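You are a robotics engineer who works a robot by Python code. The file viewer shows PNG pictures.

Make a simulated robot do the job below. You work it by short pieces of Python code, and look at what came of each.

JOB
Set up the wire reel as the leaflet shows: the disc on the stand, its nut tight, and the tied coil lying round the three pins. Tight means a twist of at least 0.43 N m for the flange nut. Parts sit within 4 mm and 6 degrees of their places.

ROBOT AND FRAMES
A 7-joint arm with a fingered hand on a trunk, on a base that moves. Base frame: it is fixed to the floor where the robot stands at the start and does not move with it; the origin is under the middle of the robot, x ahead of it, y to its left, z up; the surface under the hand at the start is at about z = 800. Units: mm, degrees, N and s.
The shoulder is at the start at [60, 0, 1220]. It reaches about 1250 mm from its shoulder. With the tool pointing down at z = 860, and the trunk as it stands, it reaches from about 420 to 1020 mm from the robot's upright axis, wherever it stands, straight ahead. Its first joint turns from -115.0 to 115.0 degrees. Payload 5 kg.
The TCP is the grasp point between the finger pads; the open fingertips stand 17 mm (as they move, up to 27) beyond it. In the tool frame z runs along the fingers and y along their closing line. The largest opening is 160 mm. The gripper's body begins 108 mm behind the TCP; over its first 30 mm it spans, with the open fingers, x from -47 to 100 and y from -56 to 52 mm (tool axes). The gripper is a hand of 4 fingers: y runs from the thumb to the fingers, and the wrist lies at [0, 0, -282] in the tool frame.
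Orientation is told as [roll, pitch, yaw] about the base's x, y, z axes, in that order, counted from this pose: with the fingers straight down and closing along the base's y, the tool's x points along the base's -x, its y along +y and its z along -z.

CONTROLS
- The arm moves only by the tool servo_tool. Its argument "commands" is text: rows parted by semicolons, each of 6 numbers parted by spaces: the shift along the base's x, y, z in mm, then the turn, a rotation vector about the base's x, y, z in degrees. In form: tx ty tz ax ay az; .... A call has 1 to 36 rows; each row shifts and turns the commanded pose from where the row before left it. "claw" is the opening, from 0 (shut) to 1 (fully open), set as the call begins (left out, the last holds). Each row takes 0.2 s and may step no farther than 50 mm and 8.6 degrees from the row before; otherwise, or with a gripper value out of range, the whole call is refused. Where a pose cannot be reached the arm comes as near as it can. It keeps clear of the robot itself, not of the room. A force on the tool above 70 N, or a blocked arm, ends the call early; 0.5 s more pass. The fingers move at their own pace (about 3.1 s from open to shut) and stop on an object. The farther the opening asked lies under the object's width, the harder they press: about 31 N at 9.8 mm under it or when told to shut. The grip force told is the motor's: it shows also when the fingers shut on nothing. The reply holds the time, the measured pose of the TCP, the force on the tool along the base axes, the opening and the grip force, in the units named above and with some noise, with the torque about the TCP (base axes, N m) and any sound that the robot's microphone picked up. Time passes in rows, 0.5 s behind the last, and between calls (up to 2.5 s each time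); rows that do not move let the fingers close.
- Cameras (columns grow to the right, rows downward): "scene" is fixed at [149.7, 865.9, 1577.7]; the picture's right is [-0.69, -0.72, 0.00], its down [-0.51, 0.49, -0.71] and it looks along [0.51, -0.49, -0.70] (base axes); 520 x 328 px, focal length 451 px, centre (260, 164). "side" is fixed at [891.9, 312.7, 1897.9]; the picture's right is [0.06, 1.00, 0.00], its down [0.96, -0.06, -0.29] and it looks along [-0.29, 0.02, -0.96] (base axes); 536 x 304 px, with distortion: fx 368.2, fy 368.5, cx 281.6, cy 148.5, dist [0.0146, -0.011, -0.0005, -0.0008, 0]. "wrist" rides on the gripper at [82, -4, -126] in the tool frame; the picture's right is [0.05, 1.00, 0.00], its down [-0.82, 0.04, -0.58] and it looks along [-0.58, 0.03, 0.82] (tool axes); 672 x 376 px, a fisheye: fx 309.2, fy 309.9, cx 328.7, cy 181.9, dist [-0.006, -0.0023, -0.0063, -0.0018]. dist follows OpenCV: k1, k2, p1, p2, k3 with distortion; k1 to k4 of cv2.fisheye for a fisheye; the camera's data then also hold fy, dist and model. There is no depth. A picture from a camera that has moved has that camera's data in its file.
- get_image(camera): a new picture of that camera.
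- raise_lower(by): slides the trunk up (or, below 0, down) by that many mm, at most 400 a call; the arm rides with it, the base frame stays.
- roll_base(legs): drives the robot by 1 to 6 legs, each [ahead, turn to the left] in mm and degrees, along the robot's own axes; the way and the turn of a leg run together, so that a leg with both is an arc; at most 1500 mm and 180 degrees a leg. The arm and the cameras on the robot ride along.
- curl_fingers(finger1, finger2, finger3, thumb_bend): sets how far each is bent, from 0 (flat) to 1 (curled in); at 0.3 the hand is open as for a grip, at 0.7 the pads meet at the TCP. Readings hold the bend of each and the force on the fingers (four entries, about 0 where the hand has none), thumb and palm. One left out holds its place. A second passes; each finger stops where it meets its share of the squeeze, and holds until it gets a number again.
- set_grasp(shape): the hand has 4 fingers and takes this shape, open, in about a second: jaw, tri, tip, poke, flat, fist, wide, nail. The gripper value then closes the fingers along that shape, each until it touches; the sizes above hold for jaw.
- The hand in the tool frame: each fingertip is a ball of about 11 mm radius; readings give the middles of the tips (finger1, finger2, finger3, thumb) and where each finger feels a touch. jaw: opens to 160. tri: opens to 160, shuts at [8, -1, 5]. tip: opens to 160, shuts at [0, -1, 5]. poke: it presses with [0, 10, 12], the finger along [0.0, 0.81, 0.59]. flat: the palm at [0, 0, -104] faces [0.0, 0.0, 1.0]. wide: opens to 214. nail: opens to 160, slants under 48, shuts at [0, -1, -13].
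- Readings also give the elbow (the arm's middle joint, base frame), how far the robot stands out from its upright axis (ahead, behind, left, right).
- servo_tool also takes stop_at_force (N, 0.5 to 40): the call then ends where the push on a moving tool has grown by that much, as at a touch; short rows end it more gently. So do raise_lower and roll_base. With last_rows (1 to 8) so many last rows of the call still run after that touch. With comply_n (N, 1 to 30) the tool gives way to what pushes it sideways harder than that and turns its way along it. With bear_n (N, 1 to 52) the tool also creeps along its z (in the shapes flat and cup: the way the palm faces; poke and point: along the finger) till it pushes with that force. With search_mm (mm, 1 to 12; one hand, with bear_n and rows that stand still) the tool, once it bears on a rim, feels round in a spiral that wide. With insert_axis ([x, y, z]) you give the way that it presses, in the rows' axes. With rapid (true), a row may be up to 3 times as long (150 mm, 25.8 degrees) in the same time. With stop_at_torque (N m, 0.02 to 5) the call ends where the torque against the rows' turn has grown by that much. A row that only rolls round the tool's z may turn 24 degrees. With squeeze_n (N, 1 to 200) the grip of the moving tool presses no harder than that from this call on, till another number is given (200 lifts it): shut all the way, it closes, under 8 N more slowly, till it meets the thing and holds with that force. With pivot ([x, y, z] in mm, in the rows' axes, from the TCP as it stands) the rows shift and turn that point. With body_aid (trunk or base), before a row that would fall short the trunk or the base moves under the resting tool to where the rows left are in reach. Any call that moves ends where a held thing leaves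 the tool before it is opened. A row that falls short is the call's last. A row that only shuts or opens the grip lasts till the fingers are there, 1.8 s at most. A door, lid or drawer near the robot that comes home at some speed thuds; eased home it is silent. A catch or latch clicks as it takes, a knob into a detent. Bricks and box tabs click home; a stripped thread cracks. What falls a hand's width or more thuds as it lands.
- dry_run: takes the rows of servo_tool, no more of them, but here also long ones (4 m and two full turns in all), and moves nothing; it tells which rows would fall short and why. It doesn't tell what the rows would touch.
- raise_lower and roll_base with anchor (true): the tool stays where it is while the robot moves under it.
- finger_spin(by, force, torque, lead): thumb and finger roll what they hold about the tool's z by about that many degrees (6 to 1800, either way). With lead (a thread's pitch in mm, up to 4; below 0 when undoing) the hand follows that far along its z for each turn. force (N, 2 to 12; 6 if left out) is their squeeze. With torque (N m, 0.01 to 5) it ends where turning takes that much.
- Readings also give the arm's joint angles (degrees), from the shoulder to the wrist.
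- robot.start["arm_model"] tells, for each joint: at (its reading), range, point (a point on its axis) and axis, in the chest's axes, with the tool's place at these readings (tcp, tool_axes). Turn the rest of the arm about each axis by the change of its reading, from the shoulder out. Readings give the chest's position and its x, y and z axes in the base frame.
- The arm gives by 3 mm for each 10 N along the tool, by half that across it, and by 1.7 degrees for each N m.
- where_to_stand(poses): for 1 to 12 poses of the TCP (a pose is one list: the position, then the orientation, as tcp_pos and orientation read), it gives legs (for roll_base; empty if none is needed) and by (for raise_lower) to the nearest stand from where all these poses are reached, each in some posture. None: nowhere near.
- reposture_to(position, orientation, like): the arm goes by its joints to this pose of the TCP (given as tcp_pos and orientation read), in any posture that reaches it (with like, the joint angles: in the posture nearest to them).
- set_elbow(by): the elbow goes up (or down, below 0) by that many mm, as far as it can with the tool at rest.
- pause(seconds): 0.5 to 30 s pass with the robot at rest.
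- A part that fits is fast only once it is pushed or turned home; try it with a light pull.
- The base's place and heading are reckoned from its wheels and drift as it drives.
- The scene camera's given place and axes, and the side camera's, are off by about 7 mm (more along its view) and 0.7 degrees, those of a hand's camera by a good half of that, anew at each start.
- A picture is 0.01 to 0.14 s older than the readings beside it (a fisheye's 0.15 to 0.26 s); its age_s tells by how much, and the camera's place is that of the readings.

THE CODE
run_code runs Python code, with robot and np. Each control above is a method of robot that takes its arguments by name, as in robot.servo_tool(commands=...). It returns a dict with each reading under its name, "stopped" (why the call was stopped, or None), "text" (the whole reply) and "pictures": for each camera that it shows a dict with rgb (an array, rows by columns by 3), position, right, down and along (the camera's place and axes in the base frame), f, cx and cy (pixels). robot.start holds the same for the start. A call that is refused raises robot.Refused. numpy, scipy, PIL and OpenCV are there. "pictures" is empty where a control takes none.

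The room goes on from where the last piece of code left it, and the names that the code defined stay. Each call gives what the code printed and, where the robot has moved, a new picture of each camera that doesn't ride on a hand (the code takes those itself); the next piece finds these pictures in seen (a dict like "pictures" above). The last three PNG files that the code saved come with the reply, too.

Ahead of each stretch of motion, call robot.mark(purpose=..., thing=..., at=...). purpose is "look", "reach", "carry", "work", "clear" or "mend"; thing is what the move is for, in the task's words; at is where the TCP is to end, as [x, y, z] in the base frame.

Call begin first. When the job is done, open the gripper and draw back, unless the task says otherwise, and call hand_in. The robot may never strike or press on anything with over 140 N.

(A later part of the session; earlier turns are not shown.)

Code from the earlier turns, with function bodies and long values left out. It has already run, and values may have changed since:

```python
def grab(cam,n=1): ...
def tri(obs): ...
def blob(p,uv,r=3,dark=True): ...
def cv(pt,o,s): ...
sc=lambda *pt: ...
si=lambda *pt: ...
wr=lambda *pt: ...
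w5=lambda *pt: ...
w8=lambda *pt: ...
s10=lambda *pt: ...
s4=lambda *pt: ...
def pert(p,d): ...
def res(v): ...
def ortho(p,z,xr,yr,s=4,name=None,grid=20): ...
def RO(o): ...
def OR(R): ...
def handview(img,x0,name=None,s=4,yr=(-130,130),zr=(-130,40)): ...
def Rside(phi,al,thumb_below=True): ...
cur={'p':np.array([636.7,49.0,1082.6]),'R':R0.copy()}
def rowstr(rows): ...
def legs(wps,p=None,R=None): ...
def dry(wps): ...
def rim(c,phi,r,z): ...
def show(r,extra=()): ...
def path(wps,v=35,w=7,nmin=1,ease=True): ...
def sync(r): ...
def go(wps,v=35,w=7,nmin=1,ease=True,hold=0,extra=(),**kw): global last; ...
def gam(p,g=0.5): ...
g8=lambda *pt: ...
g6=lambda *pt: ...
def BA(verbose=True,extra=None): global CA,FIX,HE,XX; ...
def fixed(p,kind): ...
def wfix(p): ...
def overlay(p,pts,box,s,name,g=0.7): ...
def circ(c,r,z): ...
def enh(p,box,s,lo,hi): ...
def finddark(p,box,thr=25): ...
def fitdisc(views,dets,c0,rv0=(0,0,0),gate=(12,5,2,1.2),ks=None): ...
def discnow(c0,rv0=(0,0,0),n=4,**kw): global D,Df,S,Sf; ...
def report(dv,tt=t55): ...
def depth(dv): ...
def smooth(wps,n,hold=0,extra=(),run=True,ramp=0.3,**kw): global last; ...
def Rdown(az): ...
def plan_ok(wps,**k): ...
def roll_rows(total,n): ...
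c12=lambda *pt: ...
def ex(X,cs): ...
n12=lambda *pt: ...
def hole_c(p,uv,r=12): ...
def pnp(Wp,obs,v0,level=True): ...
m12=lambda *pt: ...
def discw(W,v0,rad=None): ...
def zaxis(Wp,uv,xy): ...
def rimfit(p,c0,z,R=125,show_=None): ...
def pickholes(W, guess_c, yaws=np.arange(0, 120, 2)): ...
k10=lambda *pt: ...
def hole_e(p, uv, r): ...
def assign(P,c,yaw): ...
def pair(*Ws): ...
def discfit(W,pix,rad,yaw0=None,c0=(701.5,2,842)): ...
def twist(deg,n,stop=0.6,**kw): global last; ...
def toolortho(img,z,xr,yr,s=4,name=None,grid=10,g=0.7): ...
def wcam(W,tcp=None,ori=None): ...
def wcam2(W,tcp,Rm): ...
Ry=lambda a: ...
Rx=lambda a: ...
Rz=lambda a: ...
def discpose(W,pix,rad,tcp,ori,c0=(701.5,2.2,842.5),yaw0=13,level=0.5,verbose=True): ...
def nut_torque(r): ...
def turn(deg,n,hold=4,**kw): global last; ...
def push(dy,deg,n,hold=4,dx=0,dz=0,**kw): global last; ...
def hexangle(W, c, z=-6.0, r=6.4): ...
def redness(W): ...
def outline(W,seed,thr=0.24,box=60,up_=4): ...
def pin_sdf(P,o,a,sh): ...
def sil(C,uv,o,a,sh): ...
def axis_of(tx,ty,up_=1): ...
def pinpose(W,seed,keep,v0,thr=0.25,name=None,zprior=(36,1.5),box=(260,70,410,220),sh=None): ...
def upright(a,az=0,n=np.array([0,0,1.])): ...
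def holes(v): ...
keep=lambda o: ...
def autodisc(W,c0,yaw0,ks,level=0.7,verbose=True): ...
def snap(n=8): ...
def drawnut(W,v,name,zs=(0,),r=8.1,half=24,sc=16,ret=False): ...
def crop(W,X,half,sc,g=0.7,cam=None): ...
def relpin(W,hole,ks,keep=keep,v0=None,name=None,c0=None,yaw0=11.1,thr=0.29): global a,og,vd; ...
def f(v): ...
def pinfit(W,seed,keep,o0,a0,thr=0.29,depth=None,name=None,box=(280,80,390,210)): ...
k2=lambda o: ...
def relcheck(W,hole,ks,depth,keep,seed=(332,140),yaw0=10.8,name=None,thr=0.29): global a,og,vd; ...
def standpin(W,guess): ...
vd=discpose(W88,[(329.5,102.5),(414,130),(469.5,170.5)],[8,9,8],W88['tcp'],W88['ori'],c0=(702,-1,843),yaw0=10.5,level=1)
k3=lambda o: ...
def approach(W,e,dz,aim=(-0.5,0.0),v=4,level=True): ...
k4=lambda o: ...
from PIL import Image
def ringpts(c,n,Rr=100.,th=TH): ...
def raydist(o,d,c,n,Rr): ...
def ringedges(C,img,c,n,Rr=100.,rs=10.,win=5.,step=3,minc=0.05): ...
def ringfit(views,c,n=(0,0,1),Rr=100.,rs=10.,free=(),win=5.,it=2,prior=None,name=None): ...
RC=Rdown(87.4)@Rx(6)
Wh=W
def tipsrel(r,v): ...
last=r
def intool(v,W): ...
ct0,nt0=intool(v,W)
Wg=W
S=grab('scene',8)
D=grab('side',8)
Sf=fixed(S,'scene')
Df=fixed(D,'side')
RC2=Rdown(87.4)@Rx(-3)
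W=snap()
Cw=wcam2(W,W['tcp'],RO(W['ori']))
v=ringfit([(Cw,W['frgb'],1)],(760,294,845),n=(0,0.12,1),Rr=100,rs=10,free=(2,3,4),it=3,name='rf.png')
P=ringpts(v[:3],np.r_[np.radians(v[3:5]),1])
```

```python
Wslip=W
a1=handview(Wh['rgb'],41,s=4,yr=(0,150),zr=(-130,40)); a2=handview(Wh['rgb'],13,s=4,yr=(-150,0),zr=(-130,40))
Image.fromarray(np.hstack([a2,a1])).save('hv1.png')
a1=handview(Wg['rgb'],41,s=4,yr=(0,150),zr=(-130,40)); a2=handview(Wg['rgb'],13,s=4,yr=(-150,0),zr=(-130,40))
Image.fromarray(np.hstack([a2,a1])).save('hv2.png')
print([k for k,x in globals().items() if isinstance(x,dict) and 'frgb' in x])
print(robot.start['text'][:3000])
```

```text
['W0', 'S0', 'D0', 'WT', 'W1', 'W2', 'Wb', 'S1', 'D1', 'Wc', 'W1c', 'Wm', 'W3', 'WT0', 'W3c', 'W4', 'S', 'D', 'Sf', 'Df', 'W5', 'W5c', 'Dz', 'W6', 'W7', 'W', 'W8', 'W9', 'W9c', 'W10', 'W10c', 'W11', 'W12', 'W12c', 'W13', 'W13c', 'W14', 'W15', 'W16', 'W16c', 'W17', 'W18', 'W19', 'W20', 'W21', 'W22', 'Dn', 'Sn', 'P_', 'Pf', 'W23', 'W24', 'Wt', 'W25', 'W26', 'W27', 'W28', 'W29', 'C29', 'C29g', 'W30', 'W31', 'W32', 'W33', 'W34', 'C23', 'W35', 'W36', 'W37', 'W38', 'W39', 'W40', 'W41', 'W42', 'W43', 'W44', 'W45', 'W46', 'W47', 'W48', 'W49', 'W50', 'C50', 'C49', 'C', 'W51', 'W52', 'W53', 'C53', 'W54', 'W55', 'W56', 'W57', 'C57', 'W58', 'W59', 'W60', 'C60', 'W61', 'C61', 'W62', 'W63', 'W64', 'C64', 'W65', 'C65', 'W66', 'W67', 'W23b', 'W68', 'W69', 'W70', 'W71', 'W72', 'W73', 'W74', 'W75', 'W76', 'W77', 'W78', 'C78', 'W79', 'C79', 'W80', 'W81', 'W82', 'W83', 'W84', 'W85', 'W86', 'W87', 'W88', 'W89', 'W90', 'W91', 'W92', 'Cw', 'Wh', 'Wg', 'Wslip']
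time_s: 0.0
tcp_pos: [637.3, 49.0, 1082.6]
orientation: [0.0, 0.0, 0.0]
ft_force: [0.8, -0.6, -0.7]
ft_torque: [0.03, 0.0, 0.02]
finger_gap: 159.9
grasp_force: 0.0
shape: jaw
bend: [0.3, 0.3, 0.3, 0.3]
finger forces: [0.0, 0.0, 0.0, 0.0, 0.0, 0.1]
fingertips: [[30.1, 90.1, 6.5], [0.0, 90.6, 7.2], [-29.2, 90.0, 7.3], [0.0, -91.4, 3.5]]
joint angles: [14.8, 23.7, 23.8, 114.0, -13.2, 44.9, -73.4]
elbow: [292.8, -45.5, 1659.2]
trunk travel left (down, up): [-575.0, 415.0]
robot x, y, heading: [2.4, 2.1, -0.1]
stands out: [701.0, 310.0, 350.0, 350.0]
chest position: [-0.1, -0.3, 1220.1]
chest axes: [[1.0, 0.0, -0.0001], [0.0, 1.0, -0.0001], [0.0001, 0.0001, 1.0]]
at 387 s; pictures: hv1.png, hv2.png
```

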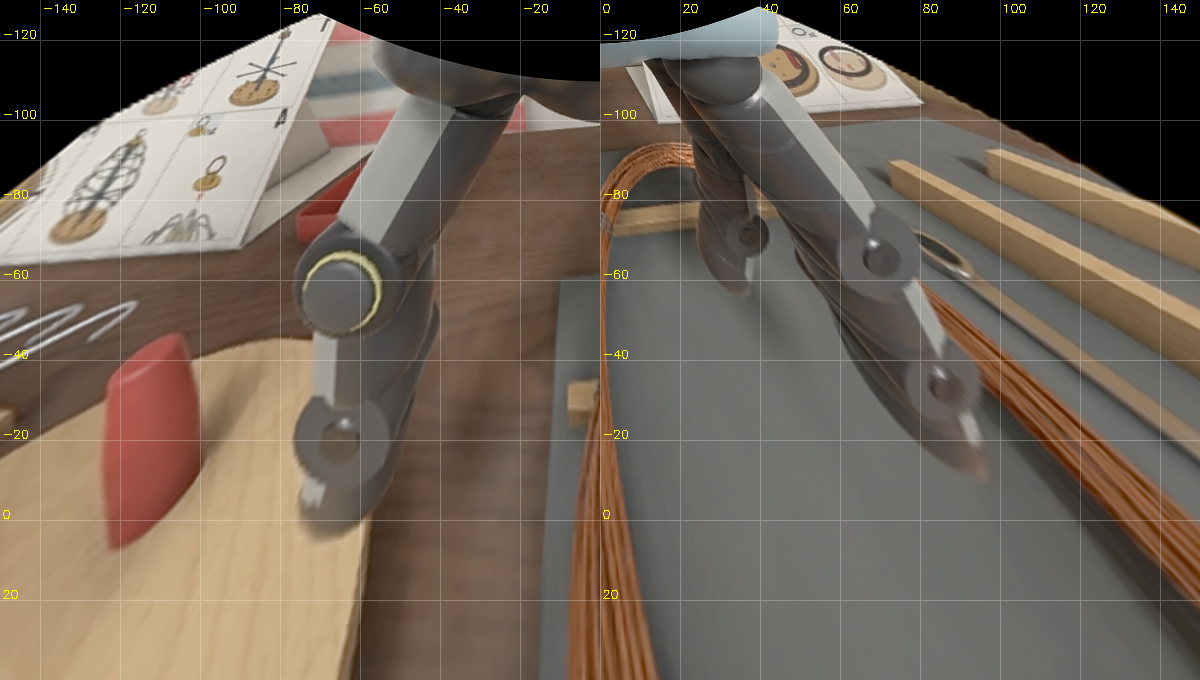

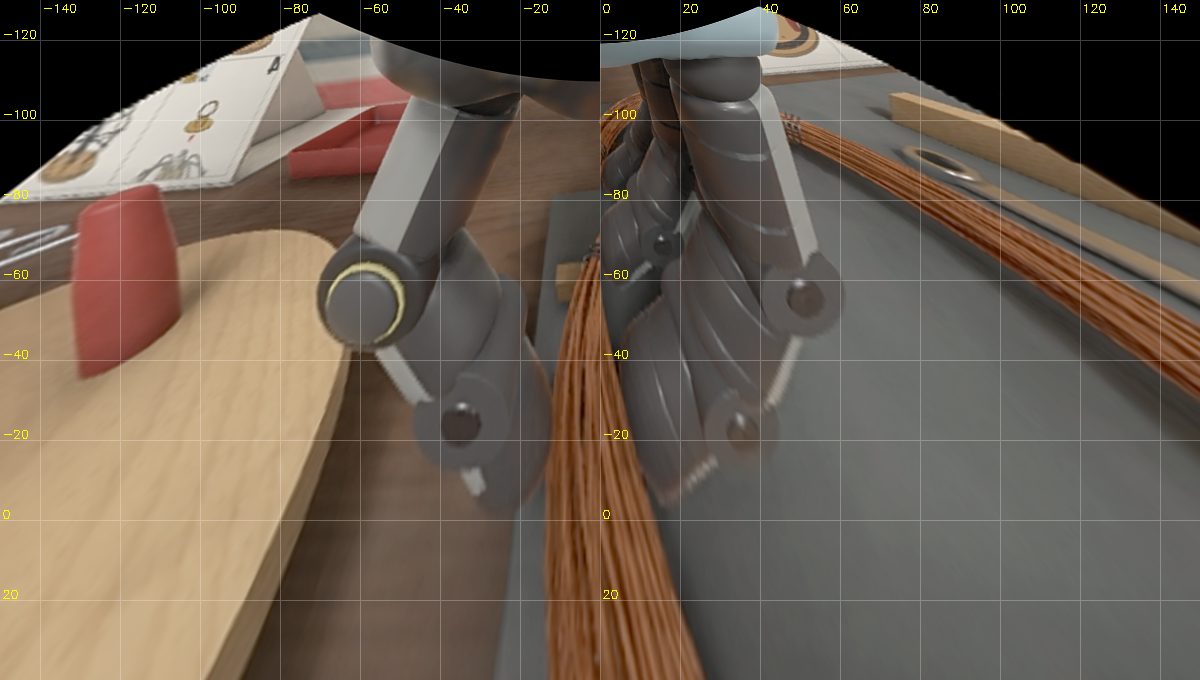

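```python
robot.mark(purpose='mend',thing='tied coil',at=[757,199,836])
smooth([(cur['p']+[0,0,-25.5],RC2)],7,hold=1,extra=('finger forces',))
W=snap(); Cw=wcam2(W,W['tcp'],RO(W['ori']))
v=ringfit([(Cw,W['frgb'],1)],(761,295,831),n=(0,0.0,1),Rr=100,rs=10,free=(2,3,4),it=3); tipsrel(last,v)
if v[2]<833.5:
    r=robot.servo_tool(commands=rowstr([np.zeros(6)]*3),claw=50/160); last=r; show(r,('fingertips','finger forces'))
    W=snap(); Cw=wcam2(W,W['tcp'],RO(W['ori']))
    v=ringfit([(Cw,W['frgb'],1)],v[:3],Rr=100,rs=10,free=(2,3,4),it=3,name='rf.png'); tipsrel(last,v)
```

```text
{'stopped': None, 'time_s': 388.8, 'tcp_pos': [756.8, 200.4, 837.1], 'orientation': [3.2, -0.1, -2.7], 'ft_force': [1.2, -0.1, 1.7], 'ft_torque': [0.09, -0.1, 0.02], 'finger_gap': 23.1, 'grasp_force': 31.0, 'finger forces': [10.7, 8.5, 10.3, 0.1, 27.6, 0.1]}
   touch : [[33.4, 10.1, 6.3], [-1.0, 5.2, 6.4], [-33.6, 12.8, 5.9], [1.1, -16.4, 5.7]]
   joints allow a turn about the tool's z of : [290.0, -140.0]
  cmd [756.  197.6 837.5] [ 3.   0.  -2.6]
ring [760.81 295.4  829.66   0.65   0.39 100.    10.  ] n [126] med 0.65
  tip r 82.9 h 2.0 gap -3.8 z 832.5
  tip r 81.3 h 1.3 gap -2.2 z 831.6
  tip r 81.0 h 3.7 gap -1.7 z 833.6
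  tip r 120.6 h 0.3 gap -0.4 z 830.9
{'stopped': None, 'time_s': 391.0, 'tcp_pos': [757.0, 200.4, 837.1], 'orientation': [3.2, -0.1, -2.7], 'ft_force': [0.3, 0.6, 0.6], 'ft_torque': [0.01, 0.0, 0.05], 'finger_gap': 50.2, 'grasp_force': 0.0, 'fingertips': [[29.5, 35.4, 5.7], [-0.4, 34.8, 7.2], [-29.9, 34.2, 6.6], [-0.1, -38.8, 4.2]], 'finger forces': [0.1, 0.1, 0.0, 0.1, 0.1, 0.1]}
   mean force : [-0.07, -0.37, 0.42]
   joints allow a turn about the tool's z of : [290.0, -140.0]
ring [761.31 295.   829.91   0.83   0.04 100.    10.  ] n [126] med 0.47
  tip r 65.9 h 2.9 gap 13.2 z 833.3
  tip r 59.6 h 1.9 gap 19.5 z 831.9
  tip r 67.3 h 2.9 gap 11.9 z 832.5
  tip r 133.2 h 0.7 gap 12.2 z 830.7
at 391 s; pictures: scene, side, rf.png
```

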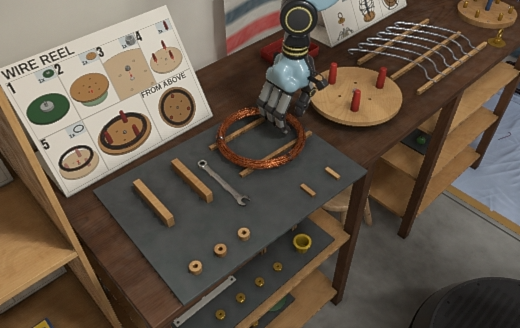

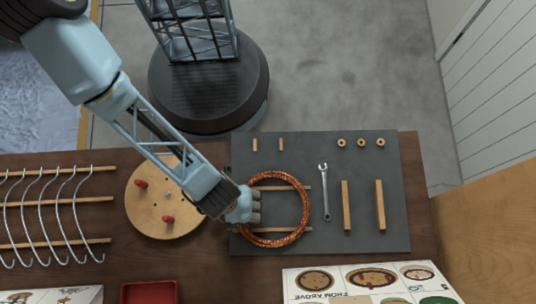

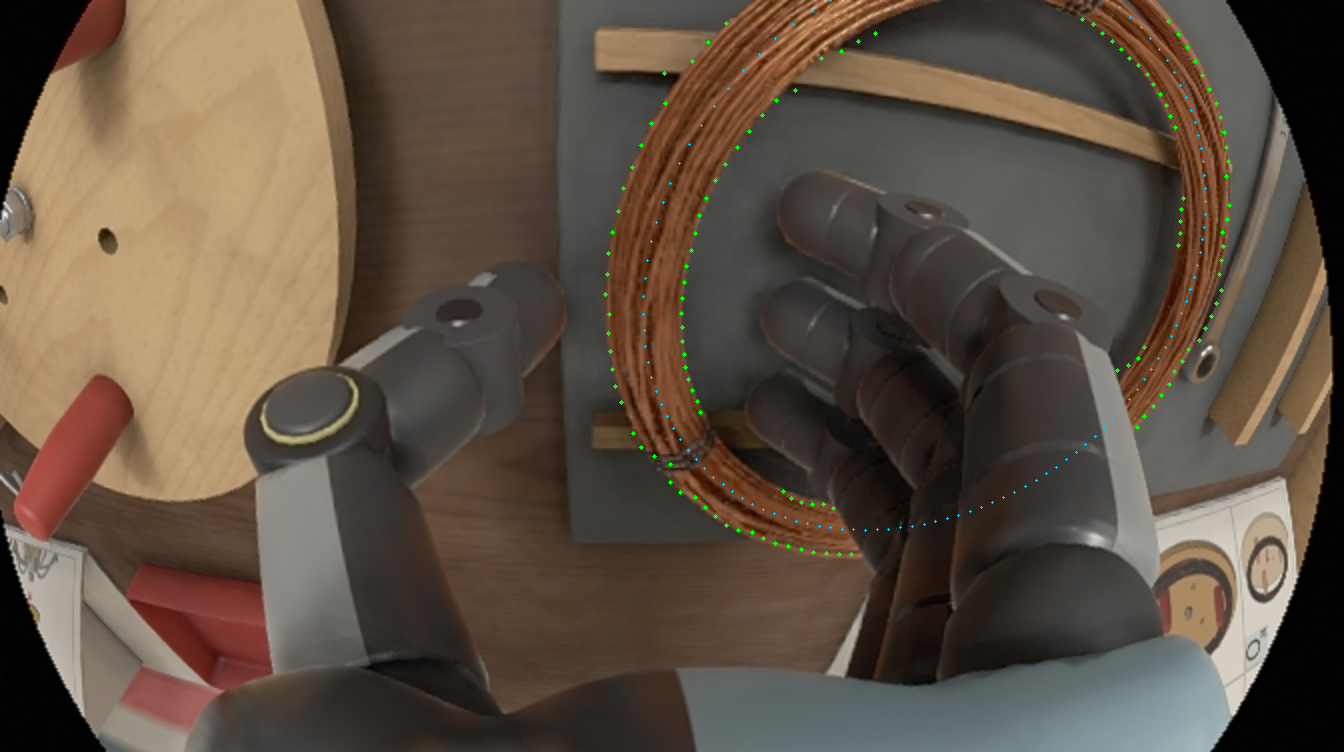

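```python
RD=Rdown(86.9); print(OR(RD),RD.round(3))
robot.mark(purpose='reach',thing='tied coil',at=[770,295,831])
p0=cur['p'].copy()
smooth([(p0+[0,1,24],RC2),(p0+[3,22,40],RC2),(np.array([770.5,294.5,880.]),RD)],12,hold=0,claw=1.0,extra=('fingertips','finger forces'))
r=robot.set_grasp(shape='tri'); last=r; show(r,('fingertips','bend'))
W=snap(); Cw=wcam2(W,W['tcp'],RO(W['ori'])); Wtri=W
v=ringfit([(Cw,W['frgb'],1)],(761,295,830),Rr=100,rs=10,free=(2,),it=3,name='rf.png'); print(intool(v,W))
```

```text
[ 0.   0.  -3.1] [[-1.    0.05  0.  ]
 [ 0.05  1.    0.  ]
 [ 0.    0.   -1.  ]]
{'stopped': None, 'time_s': 393.8, 'tcp_pos': [770.8, 296.6, 878.9], 'orientation': [0.2, 0.0, -2.9], 'ft_force': [-0.2, -0.1, 0.2], 'ft_torque': [0.0, -0.01, -0.01], 'finger_gap': 159.4, 'grasp_force': 0.0, 'fingertips': [[30.3, 91.3, 5.9], [-0.1, 91.4, 7.3], [-30.0, 91.4, 5.9], [-0.3, -93.2, 4.0]], 'finger forces': [0.0, 0.0, 0.1, 0.0, 0.1, 0.0]}
   joints allow a turn about the tool's z of : [270.0, -150.0]
  cmd [770.5 294.5 880. ] [ 0.   0.  -3.1]
{'stopped': None, 'time_s': 394.7, 'tcp_pos': [771.0, 296.3, 878.9], 'orientation': [0.4, 0.0, -2.9], 'ft_force': [-0.2, 0.5, -0.3], 'ft_torque': [-0.03, 0.04, 0.02], 'finger_gap': 159.4, 'grasp_force': 0.0, 'fingertips': [[30.3, 91.3, 5.9], [-0.1, 91.4, 7.3], [-30.2, 124.0, -13.9], [-0.3, -93.2, 4.0]], 'bend': [0.3, 0.3, 0.01, 0.29]}
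ring [762.61 295.75 828.95   0.     0.   100.    10.  ] n [150] med 0.59
(array([ 8.35, -1.32, 49.94]), array([ 0.  ,  0.01, -1.  ]))
at 395 s; pictures: scene, side, rf.png
```

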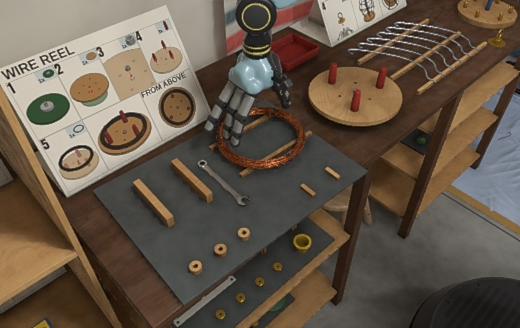

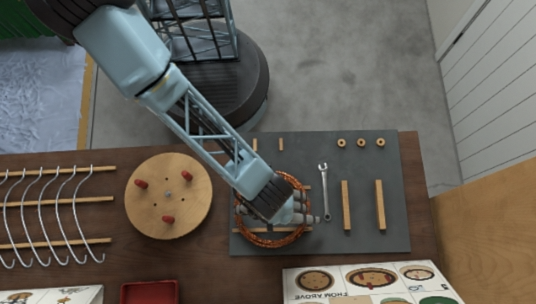

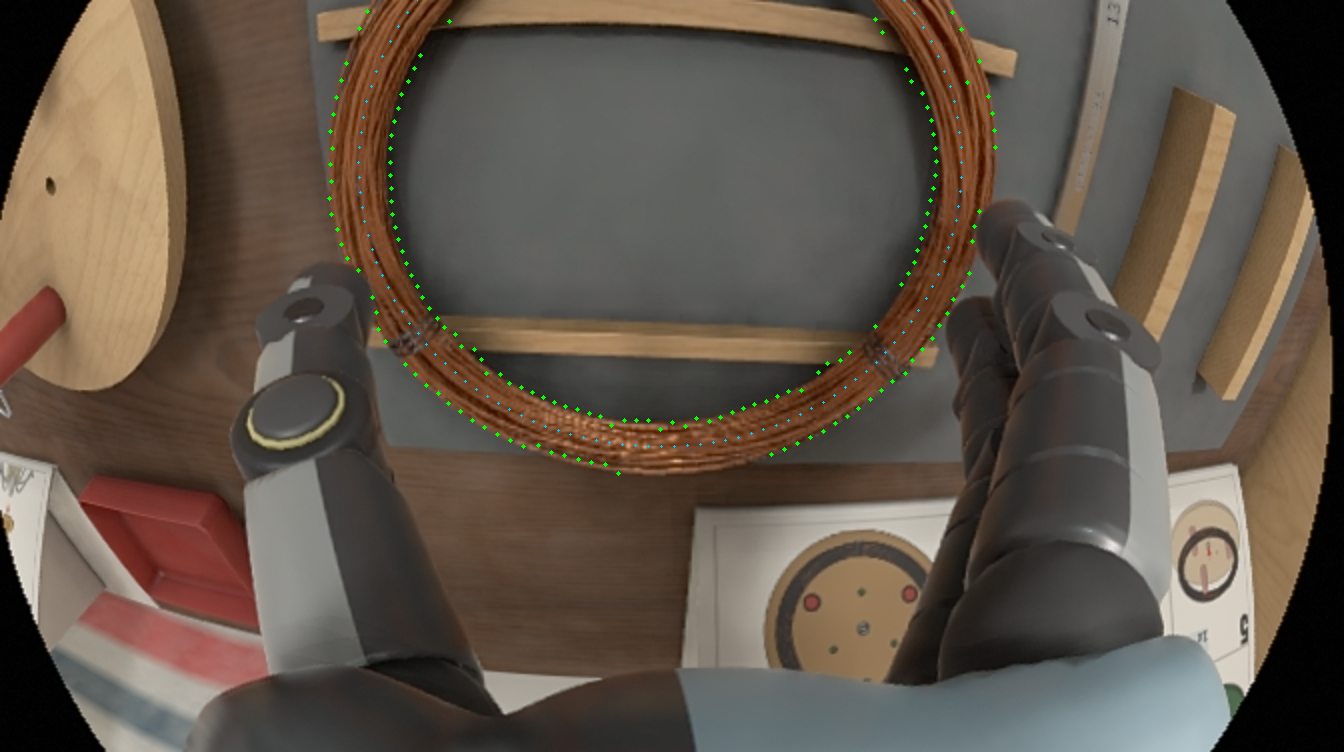

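```python
smooth([(np.array([771.3,294.3,832.8]),RD)],13,hold=2,claw=112/160,ramp=0.45,extra=('fingertips','finger forces'))
W=snap(); Cw=wcam2(W,W['tcp'],RO(W['ori'])); Win=W
v=ringfit([(Cw,W['frgb'],1)],(762,295.5,830),Rr=100,rs=10,free=(2,),it=3,name='rf.png'); print(intool(v,W)); tipsrel(last,v)
a1=handview(W['rgb'],41,s=4,yr=(0,150),zr=(-130,40)); a2=handview(W['rgb'],13,s=4,yr=(-150,0),zr=(-130,40))
Image.fromarray(np.hstack([a2,a1])).save('hv1.png')
```

```text
{'stopped': None, 'time_s': 399.0, 'tcp_pos': [772.1, 296.7, 831.9], 'orientation': [0.4, 0.0, -2.9], 'ft_force': [0.7, 0.4, -0.1], 'ft_torque': [0.0, -0.03, 0.0], 'finger_gap': 112.1, 'grasp_force': 0.0, 'fingertips': [[30.1, 66.7, 6.4], [0.4, 66.7, 7.4], [-30.9, 123.2, -13.3], [-0.3, -69.3, 4.0]], 'finger forces': [0.1, 0.0, 0.1, 0.0, 0.0, 0.0]}
   mean force : [0.04, -0.31, 0.06]
   joints allow a turn about the tool's z of : [270.0, -150.0]
  cmd [771.3 294.3 832.8] [ 0.   0.  -3.1]
ring [762.17 296.97 830.36   0.     0.   100.    10.  ] n [101] med 0.48
(array([ 9.93, -0.24,  1.54]), array([ 0.  ,  0.01, -1.  ]))
  tip r 69.9 h -4.4 gap 9.4 z 826.0
  tip r 67.7 h -5.4 gap 11.8 z 825.0
  tip r 129.9 h 15.7 gap 12.8 z 846.1
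  tip r 69.8 h -2.9 gap 9.3 z 827.4
at 399 s; pictures: scene, side, rf.png, hv1.png
```

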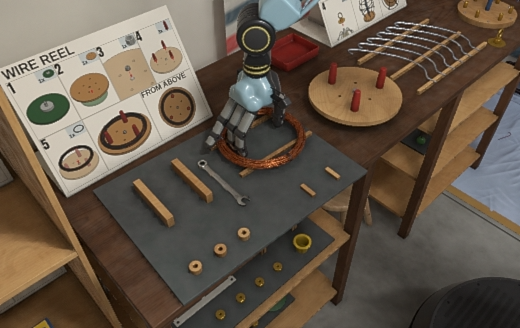

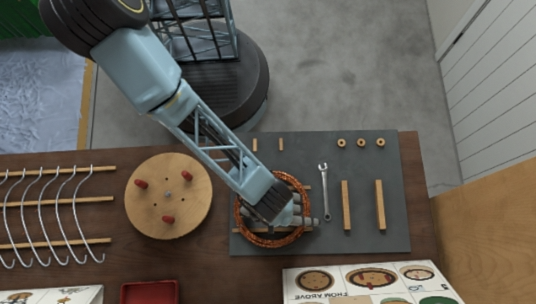

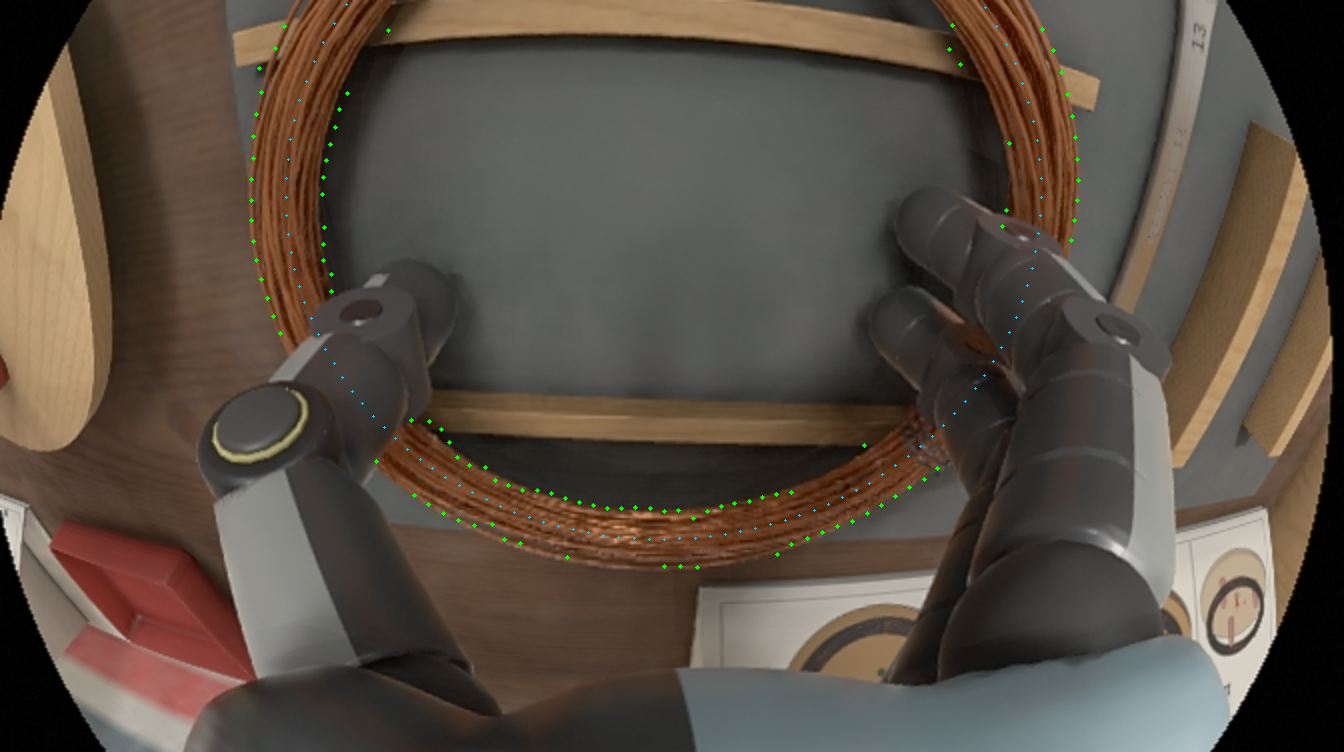

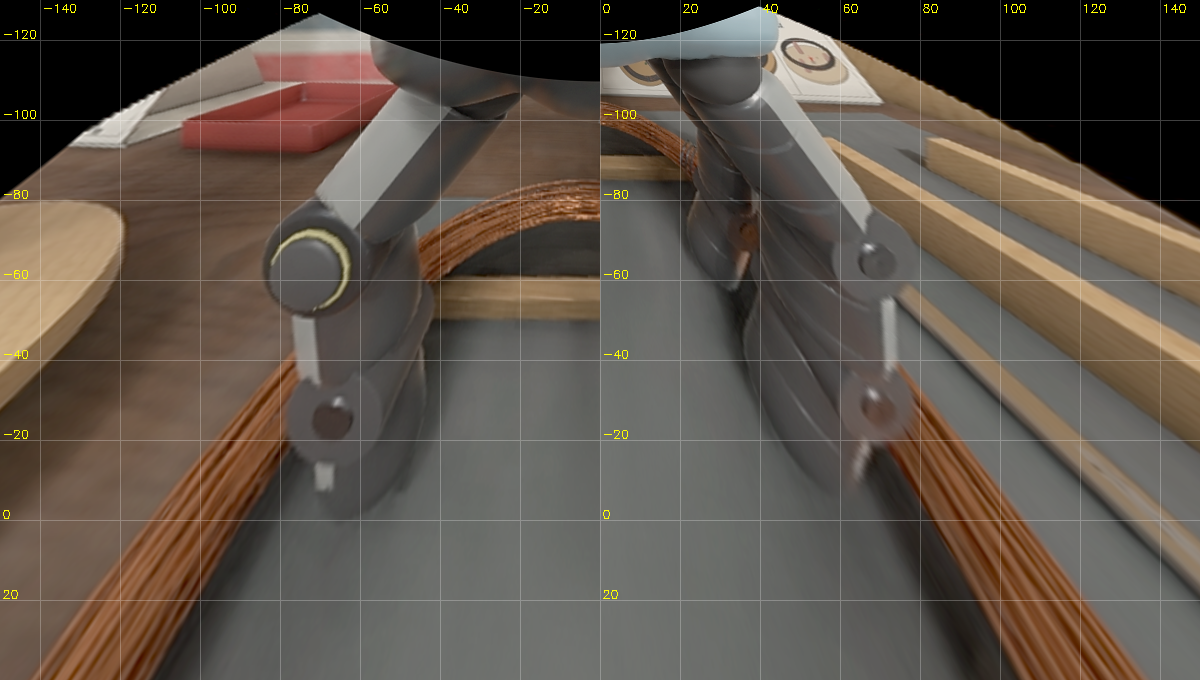

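```python
r=robot.servo_tool(commands=rowstr([np.zeros(6)]*4),claw=141/160); last=r; show(r,('fingertips','finger forces','bend'))
W=snap(); Cw=wcam2(W,W['tcp'],RO(W['ori']))
v=ringfit([(Cw,W['frgb'],1)],(762,297,830),Rr=100,rs=10,free=(2,),it=3,name='rf.png'); print(intool(v,W)); tipsrel(last,v)
```

```text
{'stopped': None, 'time_s': 401.3, 'tcp_pos': [771.6, 295.1, 832.1], 'orientation': [-0.1, 0.0, -2.9], 'ft_force': [-0.2, -1.7, 0.4], 'ft_torque': [-0.11, -0.03, 0.04], 'finger_gap': 135.7, 'grasp_force': 0.1, 'fingertips': [[30.6, 76.0, 7.1], [0.0, 76.8, 6.6], [-30.9, 123.2, -13.3], [-0.3, -76.8, 5.3]], 'finger forces': [11.1, 10.3, 0.0, 0.1, 19.7, 0.0], 'bend': [0.37, 0.37, 0.02, 0.37]}
   mean force : [-0.27, -0.56, 1.1]
   touch : [[31.7, 86.5, 0.8], [-0.9, 87.5, 1.7], None, [-0.6, -89.2, 1.7]]
   joints allow a turn about the tool's z of : [270.0, -150.0]
ring [761.6  295.89 829.91   0.     0.   100.    10.  ] n [95] med 0.55
(array([10.02,  0.29,  2.19]), array([ 0., -0., -1.]))
  tip r 78.5 h -5.0 gap 1.1 z 824.9
  tip r 77.2 h -4.5 gap 2.3 z 825.4
  tip r 129.6 h 15.3 gap 12.3 z 845.2
  tip r 77.8 h -3.0 gap 1.4 z 826.9
at 401 s; pictures: scene, side, rf.png
```

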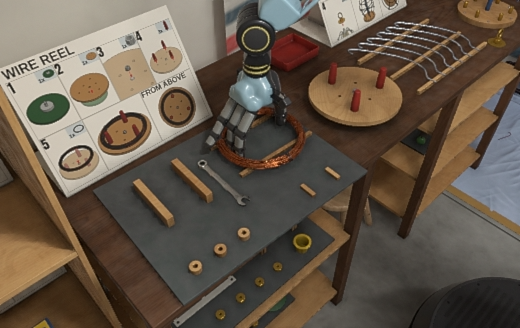

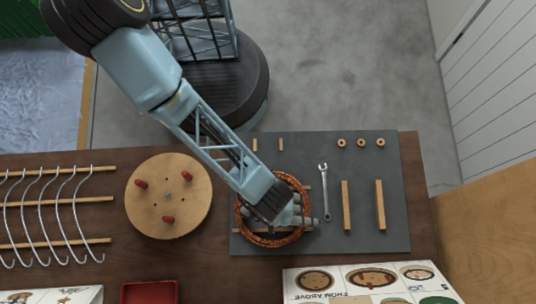

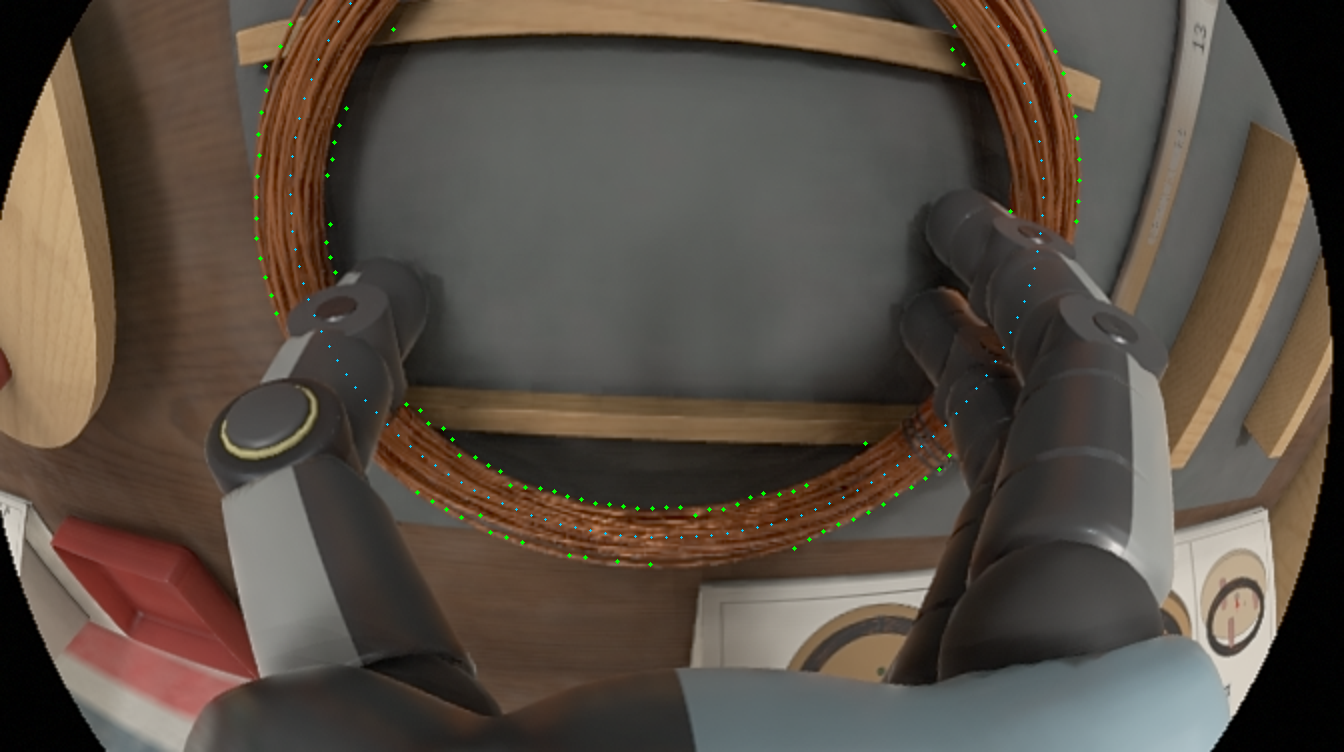

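```python
robot.mark(purpose='carry',thing='tied coil',at=[711,-4,863])
smooth([(cur['p']+[0,0,20],RD)],6,hold=3,extra=('fingertips','finger forces'))
W=snap(); Cw=wcam2(W,W['tcp'],RO(W['ori']))
v=ringfit([(Cw,W['frgb'],1)],(761.6,295.9,848),Rr=100,rs=10,free=(2,3,4),it=3,name='rf.png'); print(intool(v,W)); tipsrel(last,v)
S=grab('scene',8); D=grab('side',8); Sf=fixed(S,'scene'); Df=fixed(D,'side')
v2=ringfit([(Sf,S['frgb'],1),(Df,D['frgb'],1)],v[:3],free=(2,3,4,6))
```

```text
{'stopped': None, 'time_s': 403.6, 'tcp_pos': [770.5, 296.3, 849.7], 'orientation': [0.2, -0.1, -2.9], 'ft_force': [-0.1, 0.8, -4.0], 'ft_torque': [0.0, -0.05, -0.03], 'finger_gap': 136.5, 'grasp_force': 0.0, 'fingertips': [[29.9, 80.0, 6.8], [0.0, 79.7, 7.4], [-30.9, 123.2, -13.3], [-1.0, -72.5, 5.5]], 'finger forces': [14.2, 12.6, 0.0, 0.0, 26.5, 0.0]}
   mean force : [-0.07, 0.07, -4.92]
   touch : [[32.4, 90.2, -0.2], [-0.4, 91.6, 0.0], None, [-1.3, -85.8, 1.9]]
   joints allow a turn about the tool's z of : [270.0, -150.0]
  cmd [771.3 294.3 852.8] [ 0.   0.  -3.1]
ring [760.22 301.28 848.86   0.    -0.23 100.    10.  ] n [119] med 0.65
(array([10.52,  4.45,  0.84]), array([-0., -0., -1.]))
  tip r 78.0 h -6.0 gap 1.8 z 843.1
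  tip r 76.0 h -6.6 gap 3.9 z 842.6
  tip r 125.8 h 14.2 gap 8.4 z 863.5
  tip r 77.8 h -4.6 gap 1.7 z 843.9
ring [760.22 300.39 849.14  -0.18  -0.52 100.    10.16] n [153, 140] med 0.48
at 404 s; pictures: scene, side, rf.png
```

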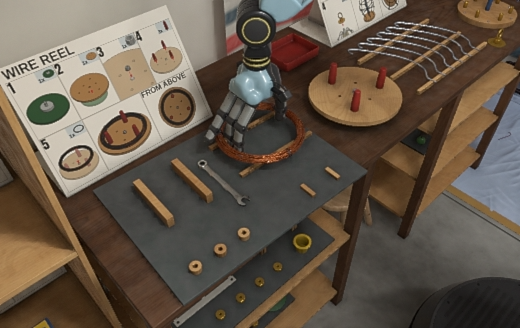

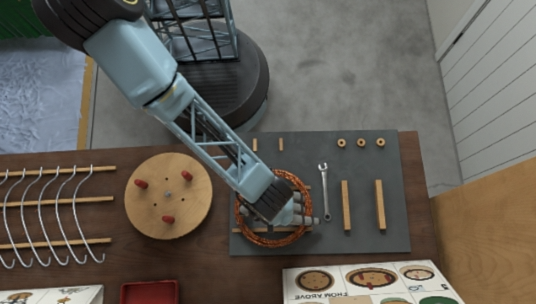

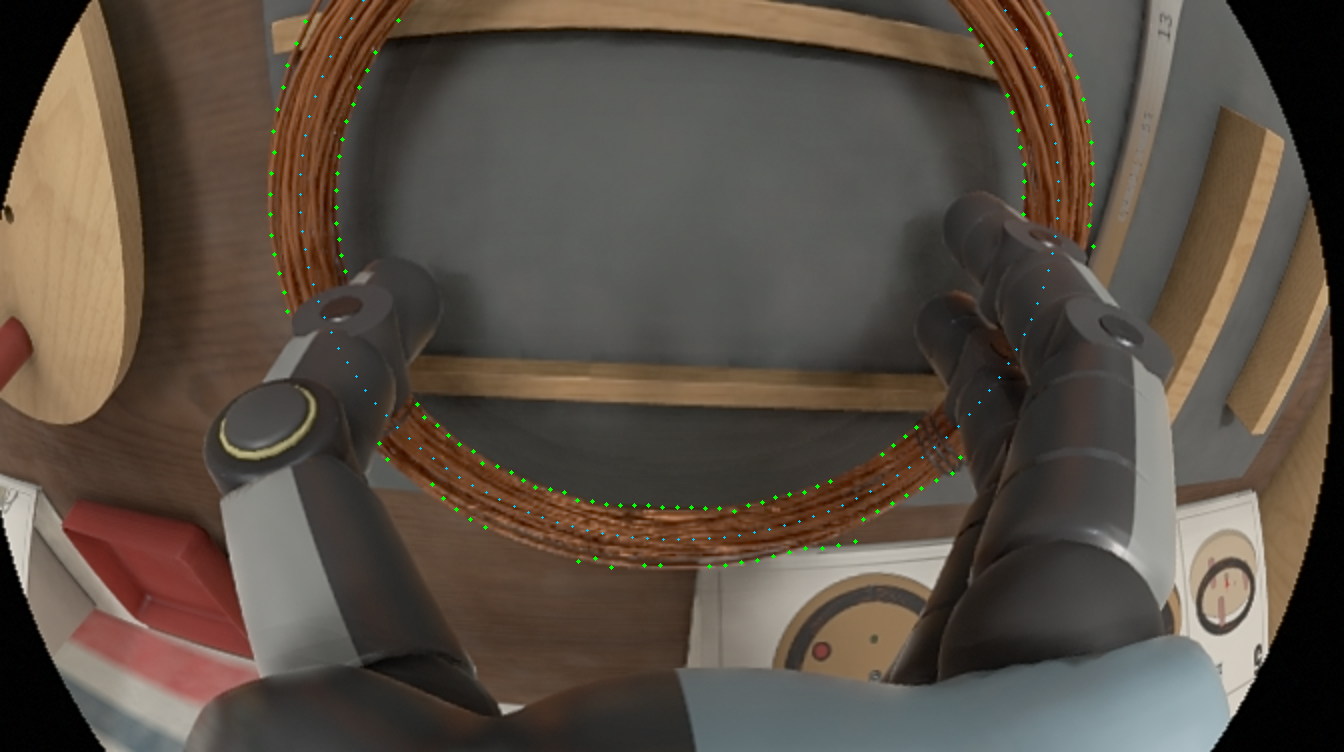

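```python
ct,nt=intool(v,W); tgt=np.r_[(np.array([701.5,-3,0])-RD@np.r_[ct[:2],0])[:2],934]; print(tgt)
wps=[(np.array([770,291,888.]),RD),(np.array([759,238,932.]),RD),(np.array([735,110,943.]),RD),(tgt+[0,-1,0],RD)]
smooth(wps,22,hold=3,run=False)
smooth(wps,22,hold=3,extra=('fingertips','finger forces'))
W=snap(); Cw=wcam2(W,W['tcp'],RO(W['ori'])); Image.fromarray(gam(W,0.7)).resize((1344,752),Image.BICUBIC).save('w.png')
```

```text
[711.77  -8.01 934.  ]
max step (np.float64(22.917779164980296), np.float64(0.0)) every row is in reach
{'stopped': None, 'time_s': 408.8, 'tcp_pos': [712.4, -7.1, 930.1], 'orientation': [0.2, -0.1, -2.9], 'ft_force': [0.4, -0.1, -5.3], 'ft_torque': [0.0, -0.05, 0.01], 'finger_gap': 136.4, 'grasp_force': 0.1, 'fingertips': [[30.8, 80.6, 7.0], [0.2, 80.6, 6.4], [-30.9, 123.2, -13.3], [-1.0, -72.5, 5.5]], 'finger forces': [20.0, 13.5, 0.0, 0.0, 32.8, 0.0]}
   mean force : [-0.24, -0.24, -4.88]
   touch : [[32.1, 90.7, 0.7], [-1.3, 91.3, -1.7], None, [-0.9, -85.6, 1.8]]
   joints allow a turn about the tool's z of : [310.0, -130.0]
  cmd [711.77  -9.01 934.  ] [ 0.   0.  -3.1]
at 409 s; pictures: scene, side, w.png
```

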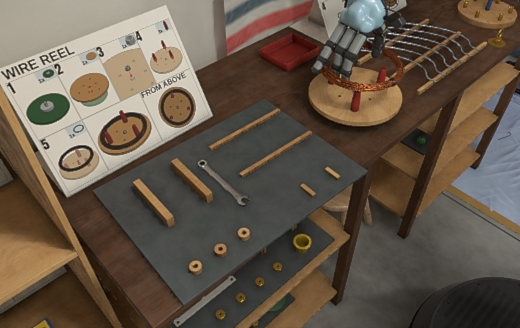

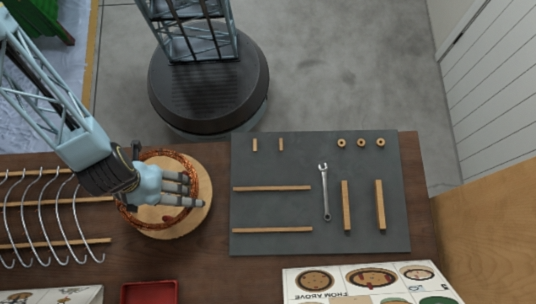

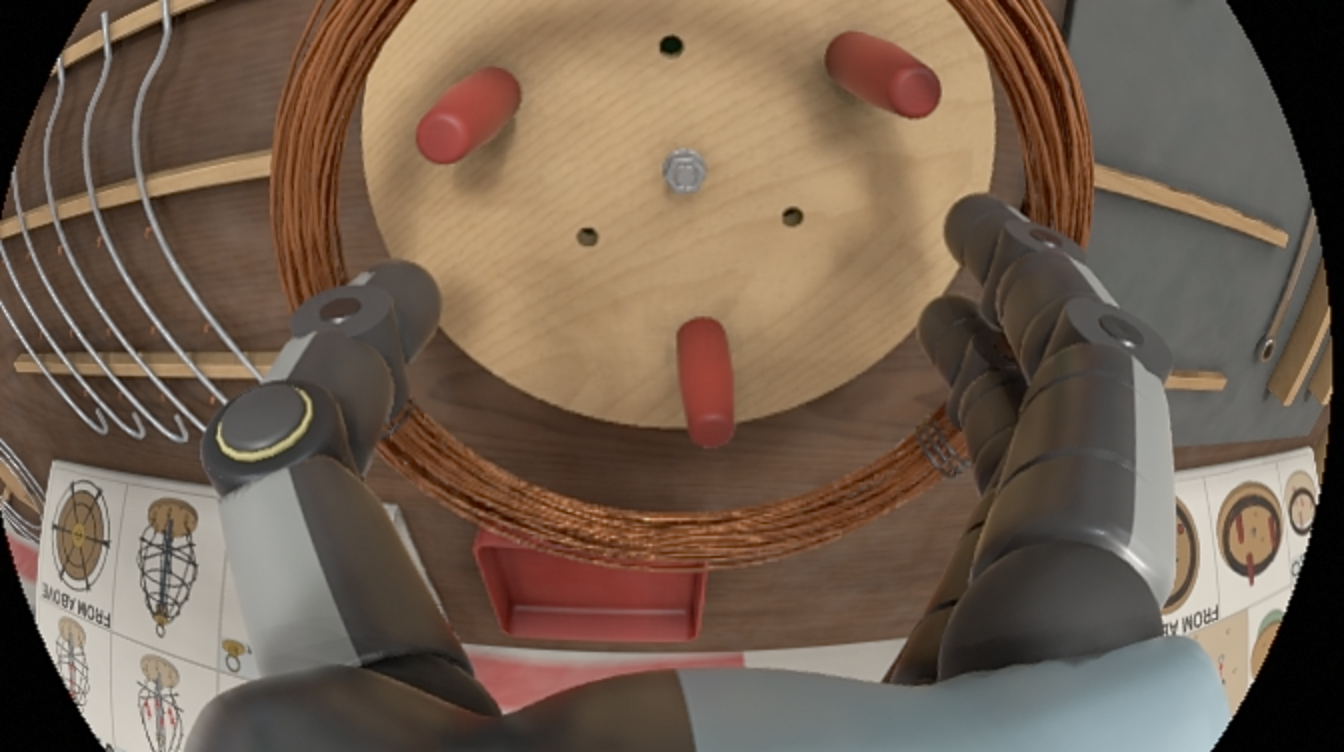

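```python
def ringdisc(W,name=None,ks=('i_near','i_r','i_l')):
    global vd,v,ct,nt
    Rm=RO(W['ori']); Cw=wcam2(W,W['tcp'],Rm); n=Rm@nt
    v=ringfit([(Cw,W['frgb'],1)],np.array(W['tcp'])+Rm@ct,n=n,Rr=100,rs=10,free=(2,3,4),it=3,win=4,name=name); ct,nt=intool(v,W)
    vd=autodisc(W,vd[:3],vd[5],list(ks),level=1.0)
    print('ring in tool',ct.round(1),nt.round(3),'ring-disc',(v[:3]-vd[:3]).round(1))
    T=np.array(W['tcp'])+np.array(last['fingertips'])@Rm.T
    for k in ('o_far','o_l','o_r'):
        h=holes(vd)[k]; print(' ',k,'ring gap',round(100-np.linalg.norm((h-v[:3])[:2])-20.3,1),'tips',(np.linalg.norm((T-h)[:,:2],axis=1)-21.3).round(1))
    return v[:3]-vd[:3]
e=ringdisc(W,'rf.png')
S=grab('scene',8); D=grab('side',8); Sf=fixed(S,'scene'); Df=fixed(D,'side')
v2=ringfit([(Sf,S['frgb'],1),(Df,D['frgb'],1)],v[:3],free=(2,3,4,6),name='rf2.png')
```

```text
ring [704.76   0.53 929.69   0.85   1.59 100.    10.  ] n [106] med 0.92
disc [702.96   0.83 842.08  -0.18   0.16   8.86] ['i_near', 'i_r', 'i_l'] nrim 63 res [ 0.   0.4  0.3 -0.3 -0.2 -0.1] rim rms 1.6920459467868156
ring in tool [8.  7.2 0.4] [-0.01  0.03 -1.  ] ring-disc [ 1.8 -0.3 87.6]
  o_far ring gap 6.8 tips [91.4 67.3 87.5 90.1]
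  o_l ring gap 3.7 tips [  9.2  37.6  84.  128.2]
  o_r ring gap 4.5 tips [121.8 126.2 176.   17.3]
ring [701.93  -0.97 929.38  -0.99  -0.84 100.     9.27] n [123, 154] med 0.48
at 409 s; pictures: rf.png, rf2.png
```

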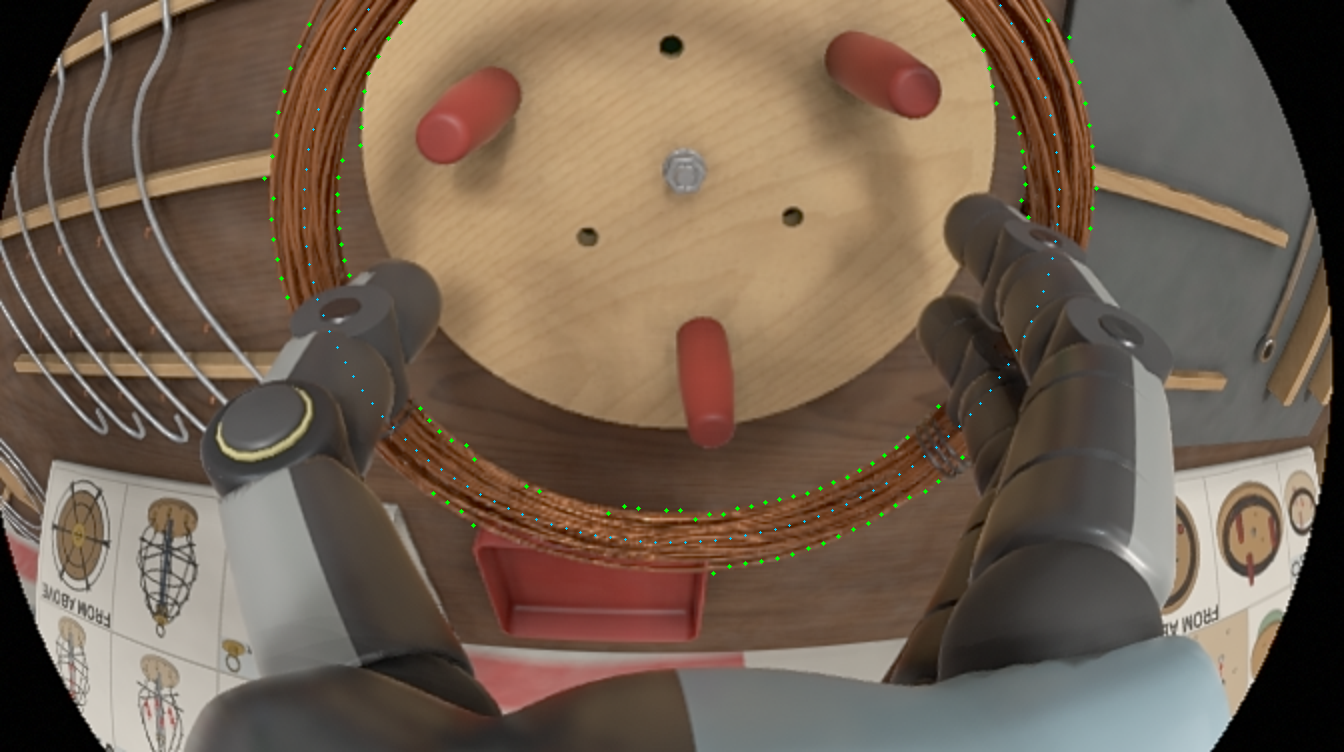

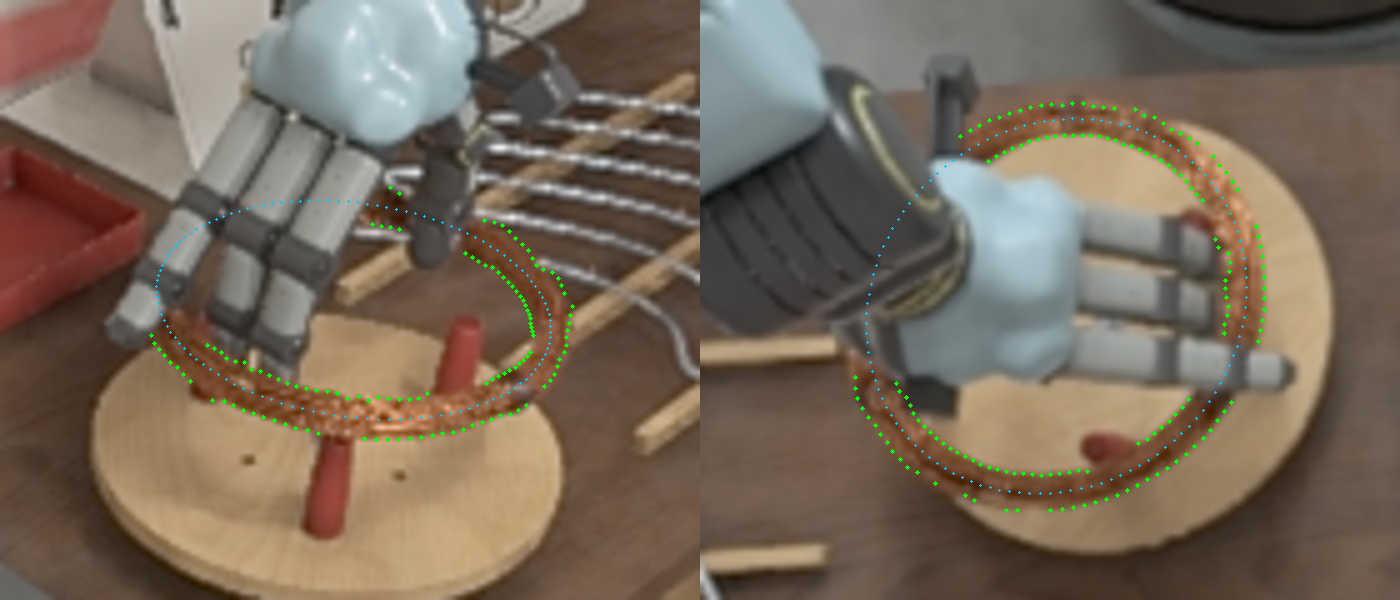

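```python
ct,nt=np.array([10.5,4.7,0.8]),np.array([0,0,-1.])
smooth([(cur['p']+[0,0.8,-36],RD)],9,hold=2,stop_at_force=2.5,extra=('fingertips','finger forces'))
W=snap(); e=ringdisc(W,'rf.png')
S=grab('scene',8); D=grab('side',8); Sf=fixed(S,'scene'); Df=fixed(D,'side')
v2=ringfit([(Sf,S['frgb'],1),(Df,D['frgb'],1)],v[:3],free=(2,3,4,6),name='rf2.png')
```

```text
{'stopped': None, 'time_s': 411.5, 'tcp_pos': [711.7, -7.5, 893.9], 'orientation': [0.2, -0.1, -2.9], 'ft_force': [0.6, -0.1, -5.8], 'ft_torque': [-0.02, -0.08, 0.02], 'finger_gap': 140.5, 'grasp_force': 0.1, 'fingertips': [[30.3, 80.4, 6.4], [-0.3, 80.0, 5.7], [-30.9, 123.2, -13.3], [-0.1, -75.0, 3.7]], 'finger forces': [20.9, 14.2, 0.0, 0.0, 34.4, 0.0]}
   mean force : [-0.11, 0.05, -4.86]
   touch : [[32.5, 90.4, -0.7], [-2.5, 90.7, -1.3], None, [-4.3, -86.8, 8.6]]
   joints allow a turn about the tool's z of : [310.0, -130.0]
  cmd [711.77  -8.21 898.  ] [ 0.   0.  -3.1]
ring [702.35  -3.53 892.73   0.84  -1.74 100.    10.  ] n [95] med 0.71
disc [703.6    0.75 840.94  -0.19   0.27   8.88] ['i_near', 'i_r', 'i_l'] nrim 32 res [ 0.   0.1  0.1 -0.1 -0.2 -0.1] rim rms 1.3064821680250844
ring in tool [9.5 3.5 1.2] [-0.02 -0.03 -1.  ] ring-disc [-1.3 -4.3 51.8]
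  o_far ring gap 3.2 tips [91.8 67.2 87.5 93.8]
  o_l ring gap 2.2 tips [  8.2  36.6  82.7 130. ]
  o_r ring gap 9.4 tips [121.2 125.1 175.2  16.1]
ring [700.65  -1.75 891.4   -0.71  -2.89 100.     9.26] n [129, 161] med 0.36
at 412 s; pictures: scene, side, rf.png, rf2.png
```

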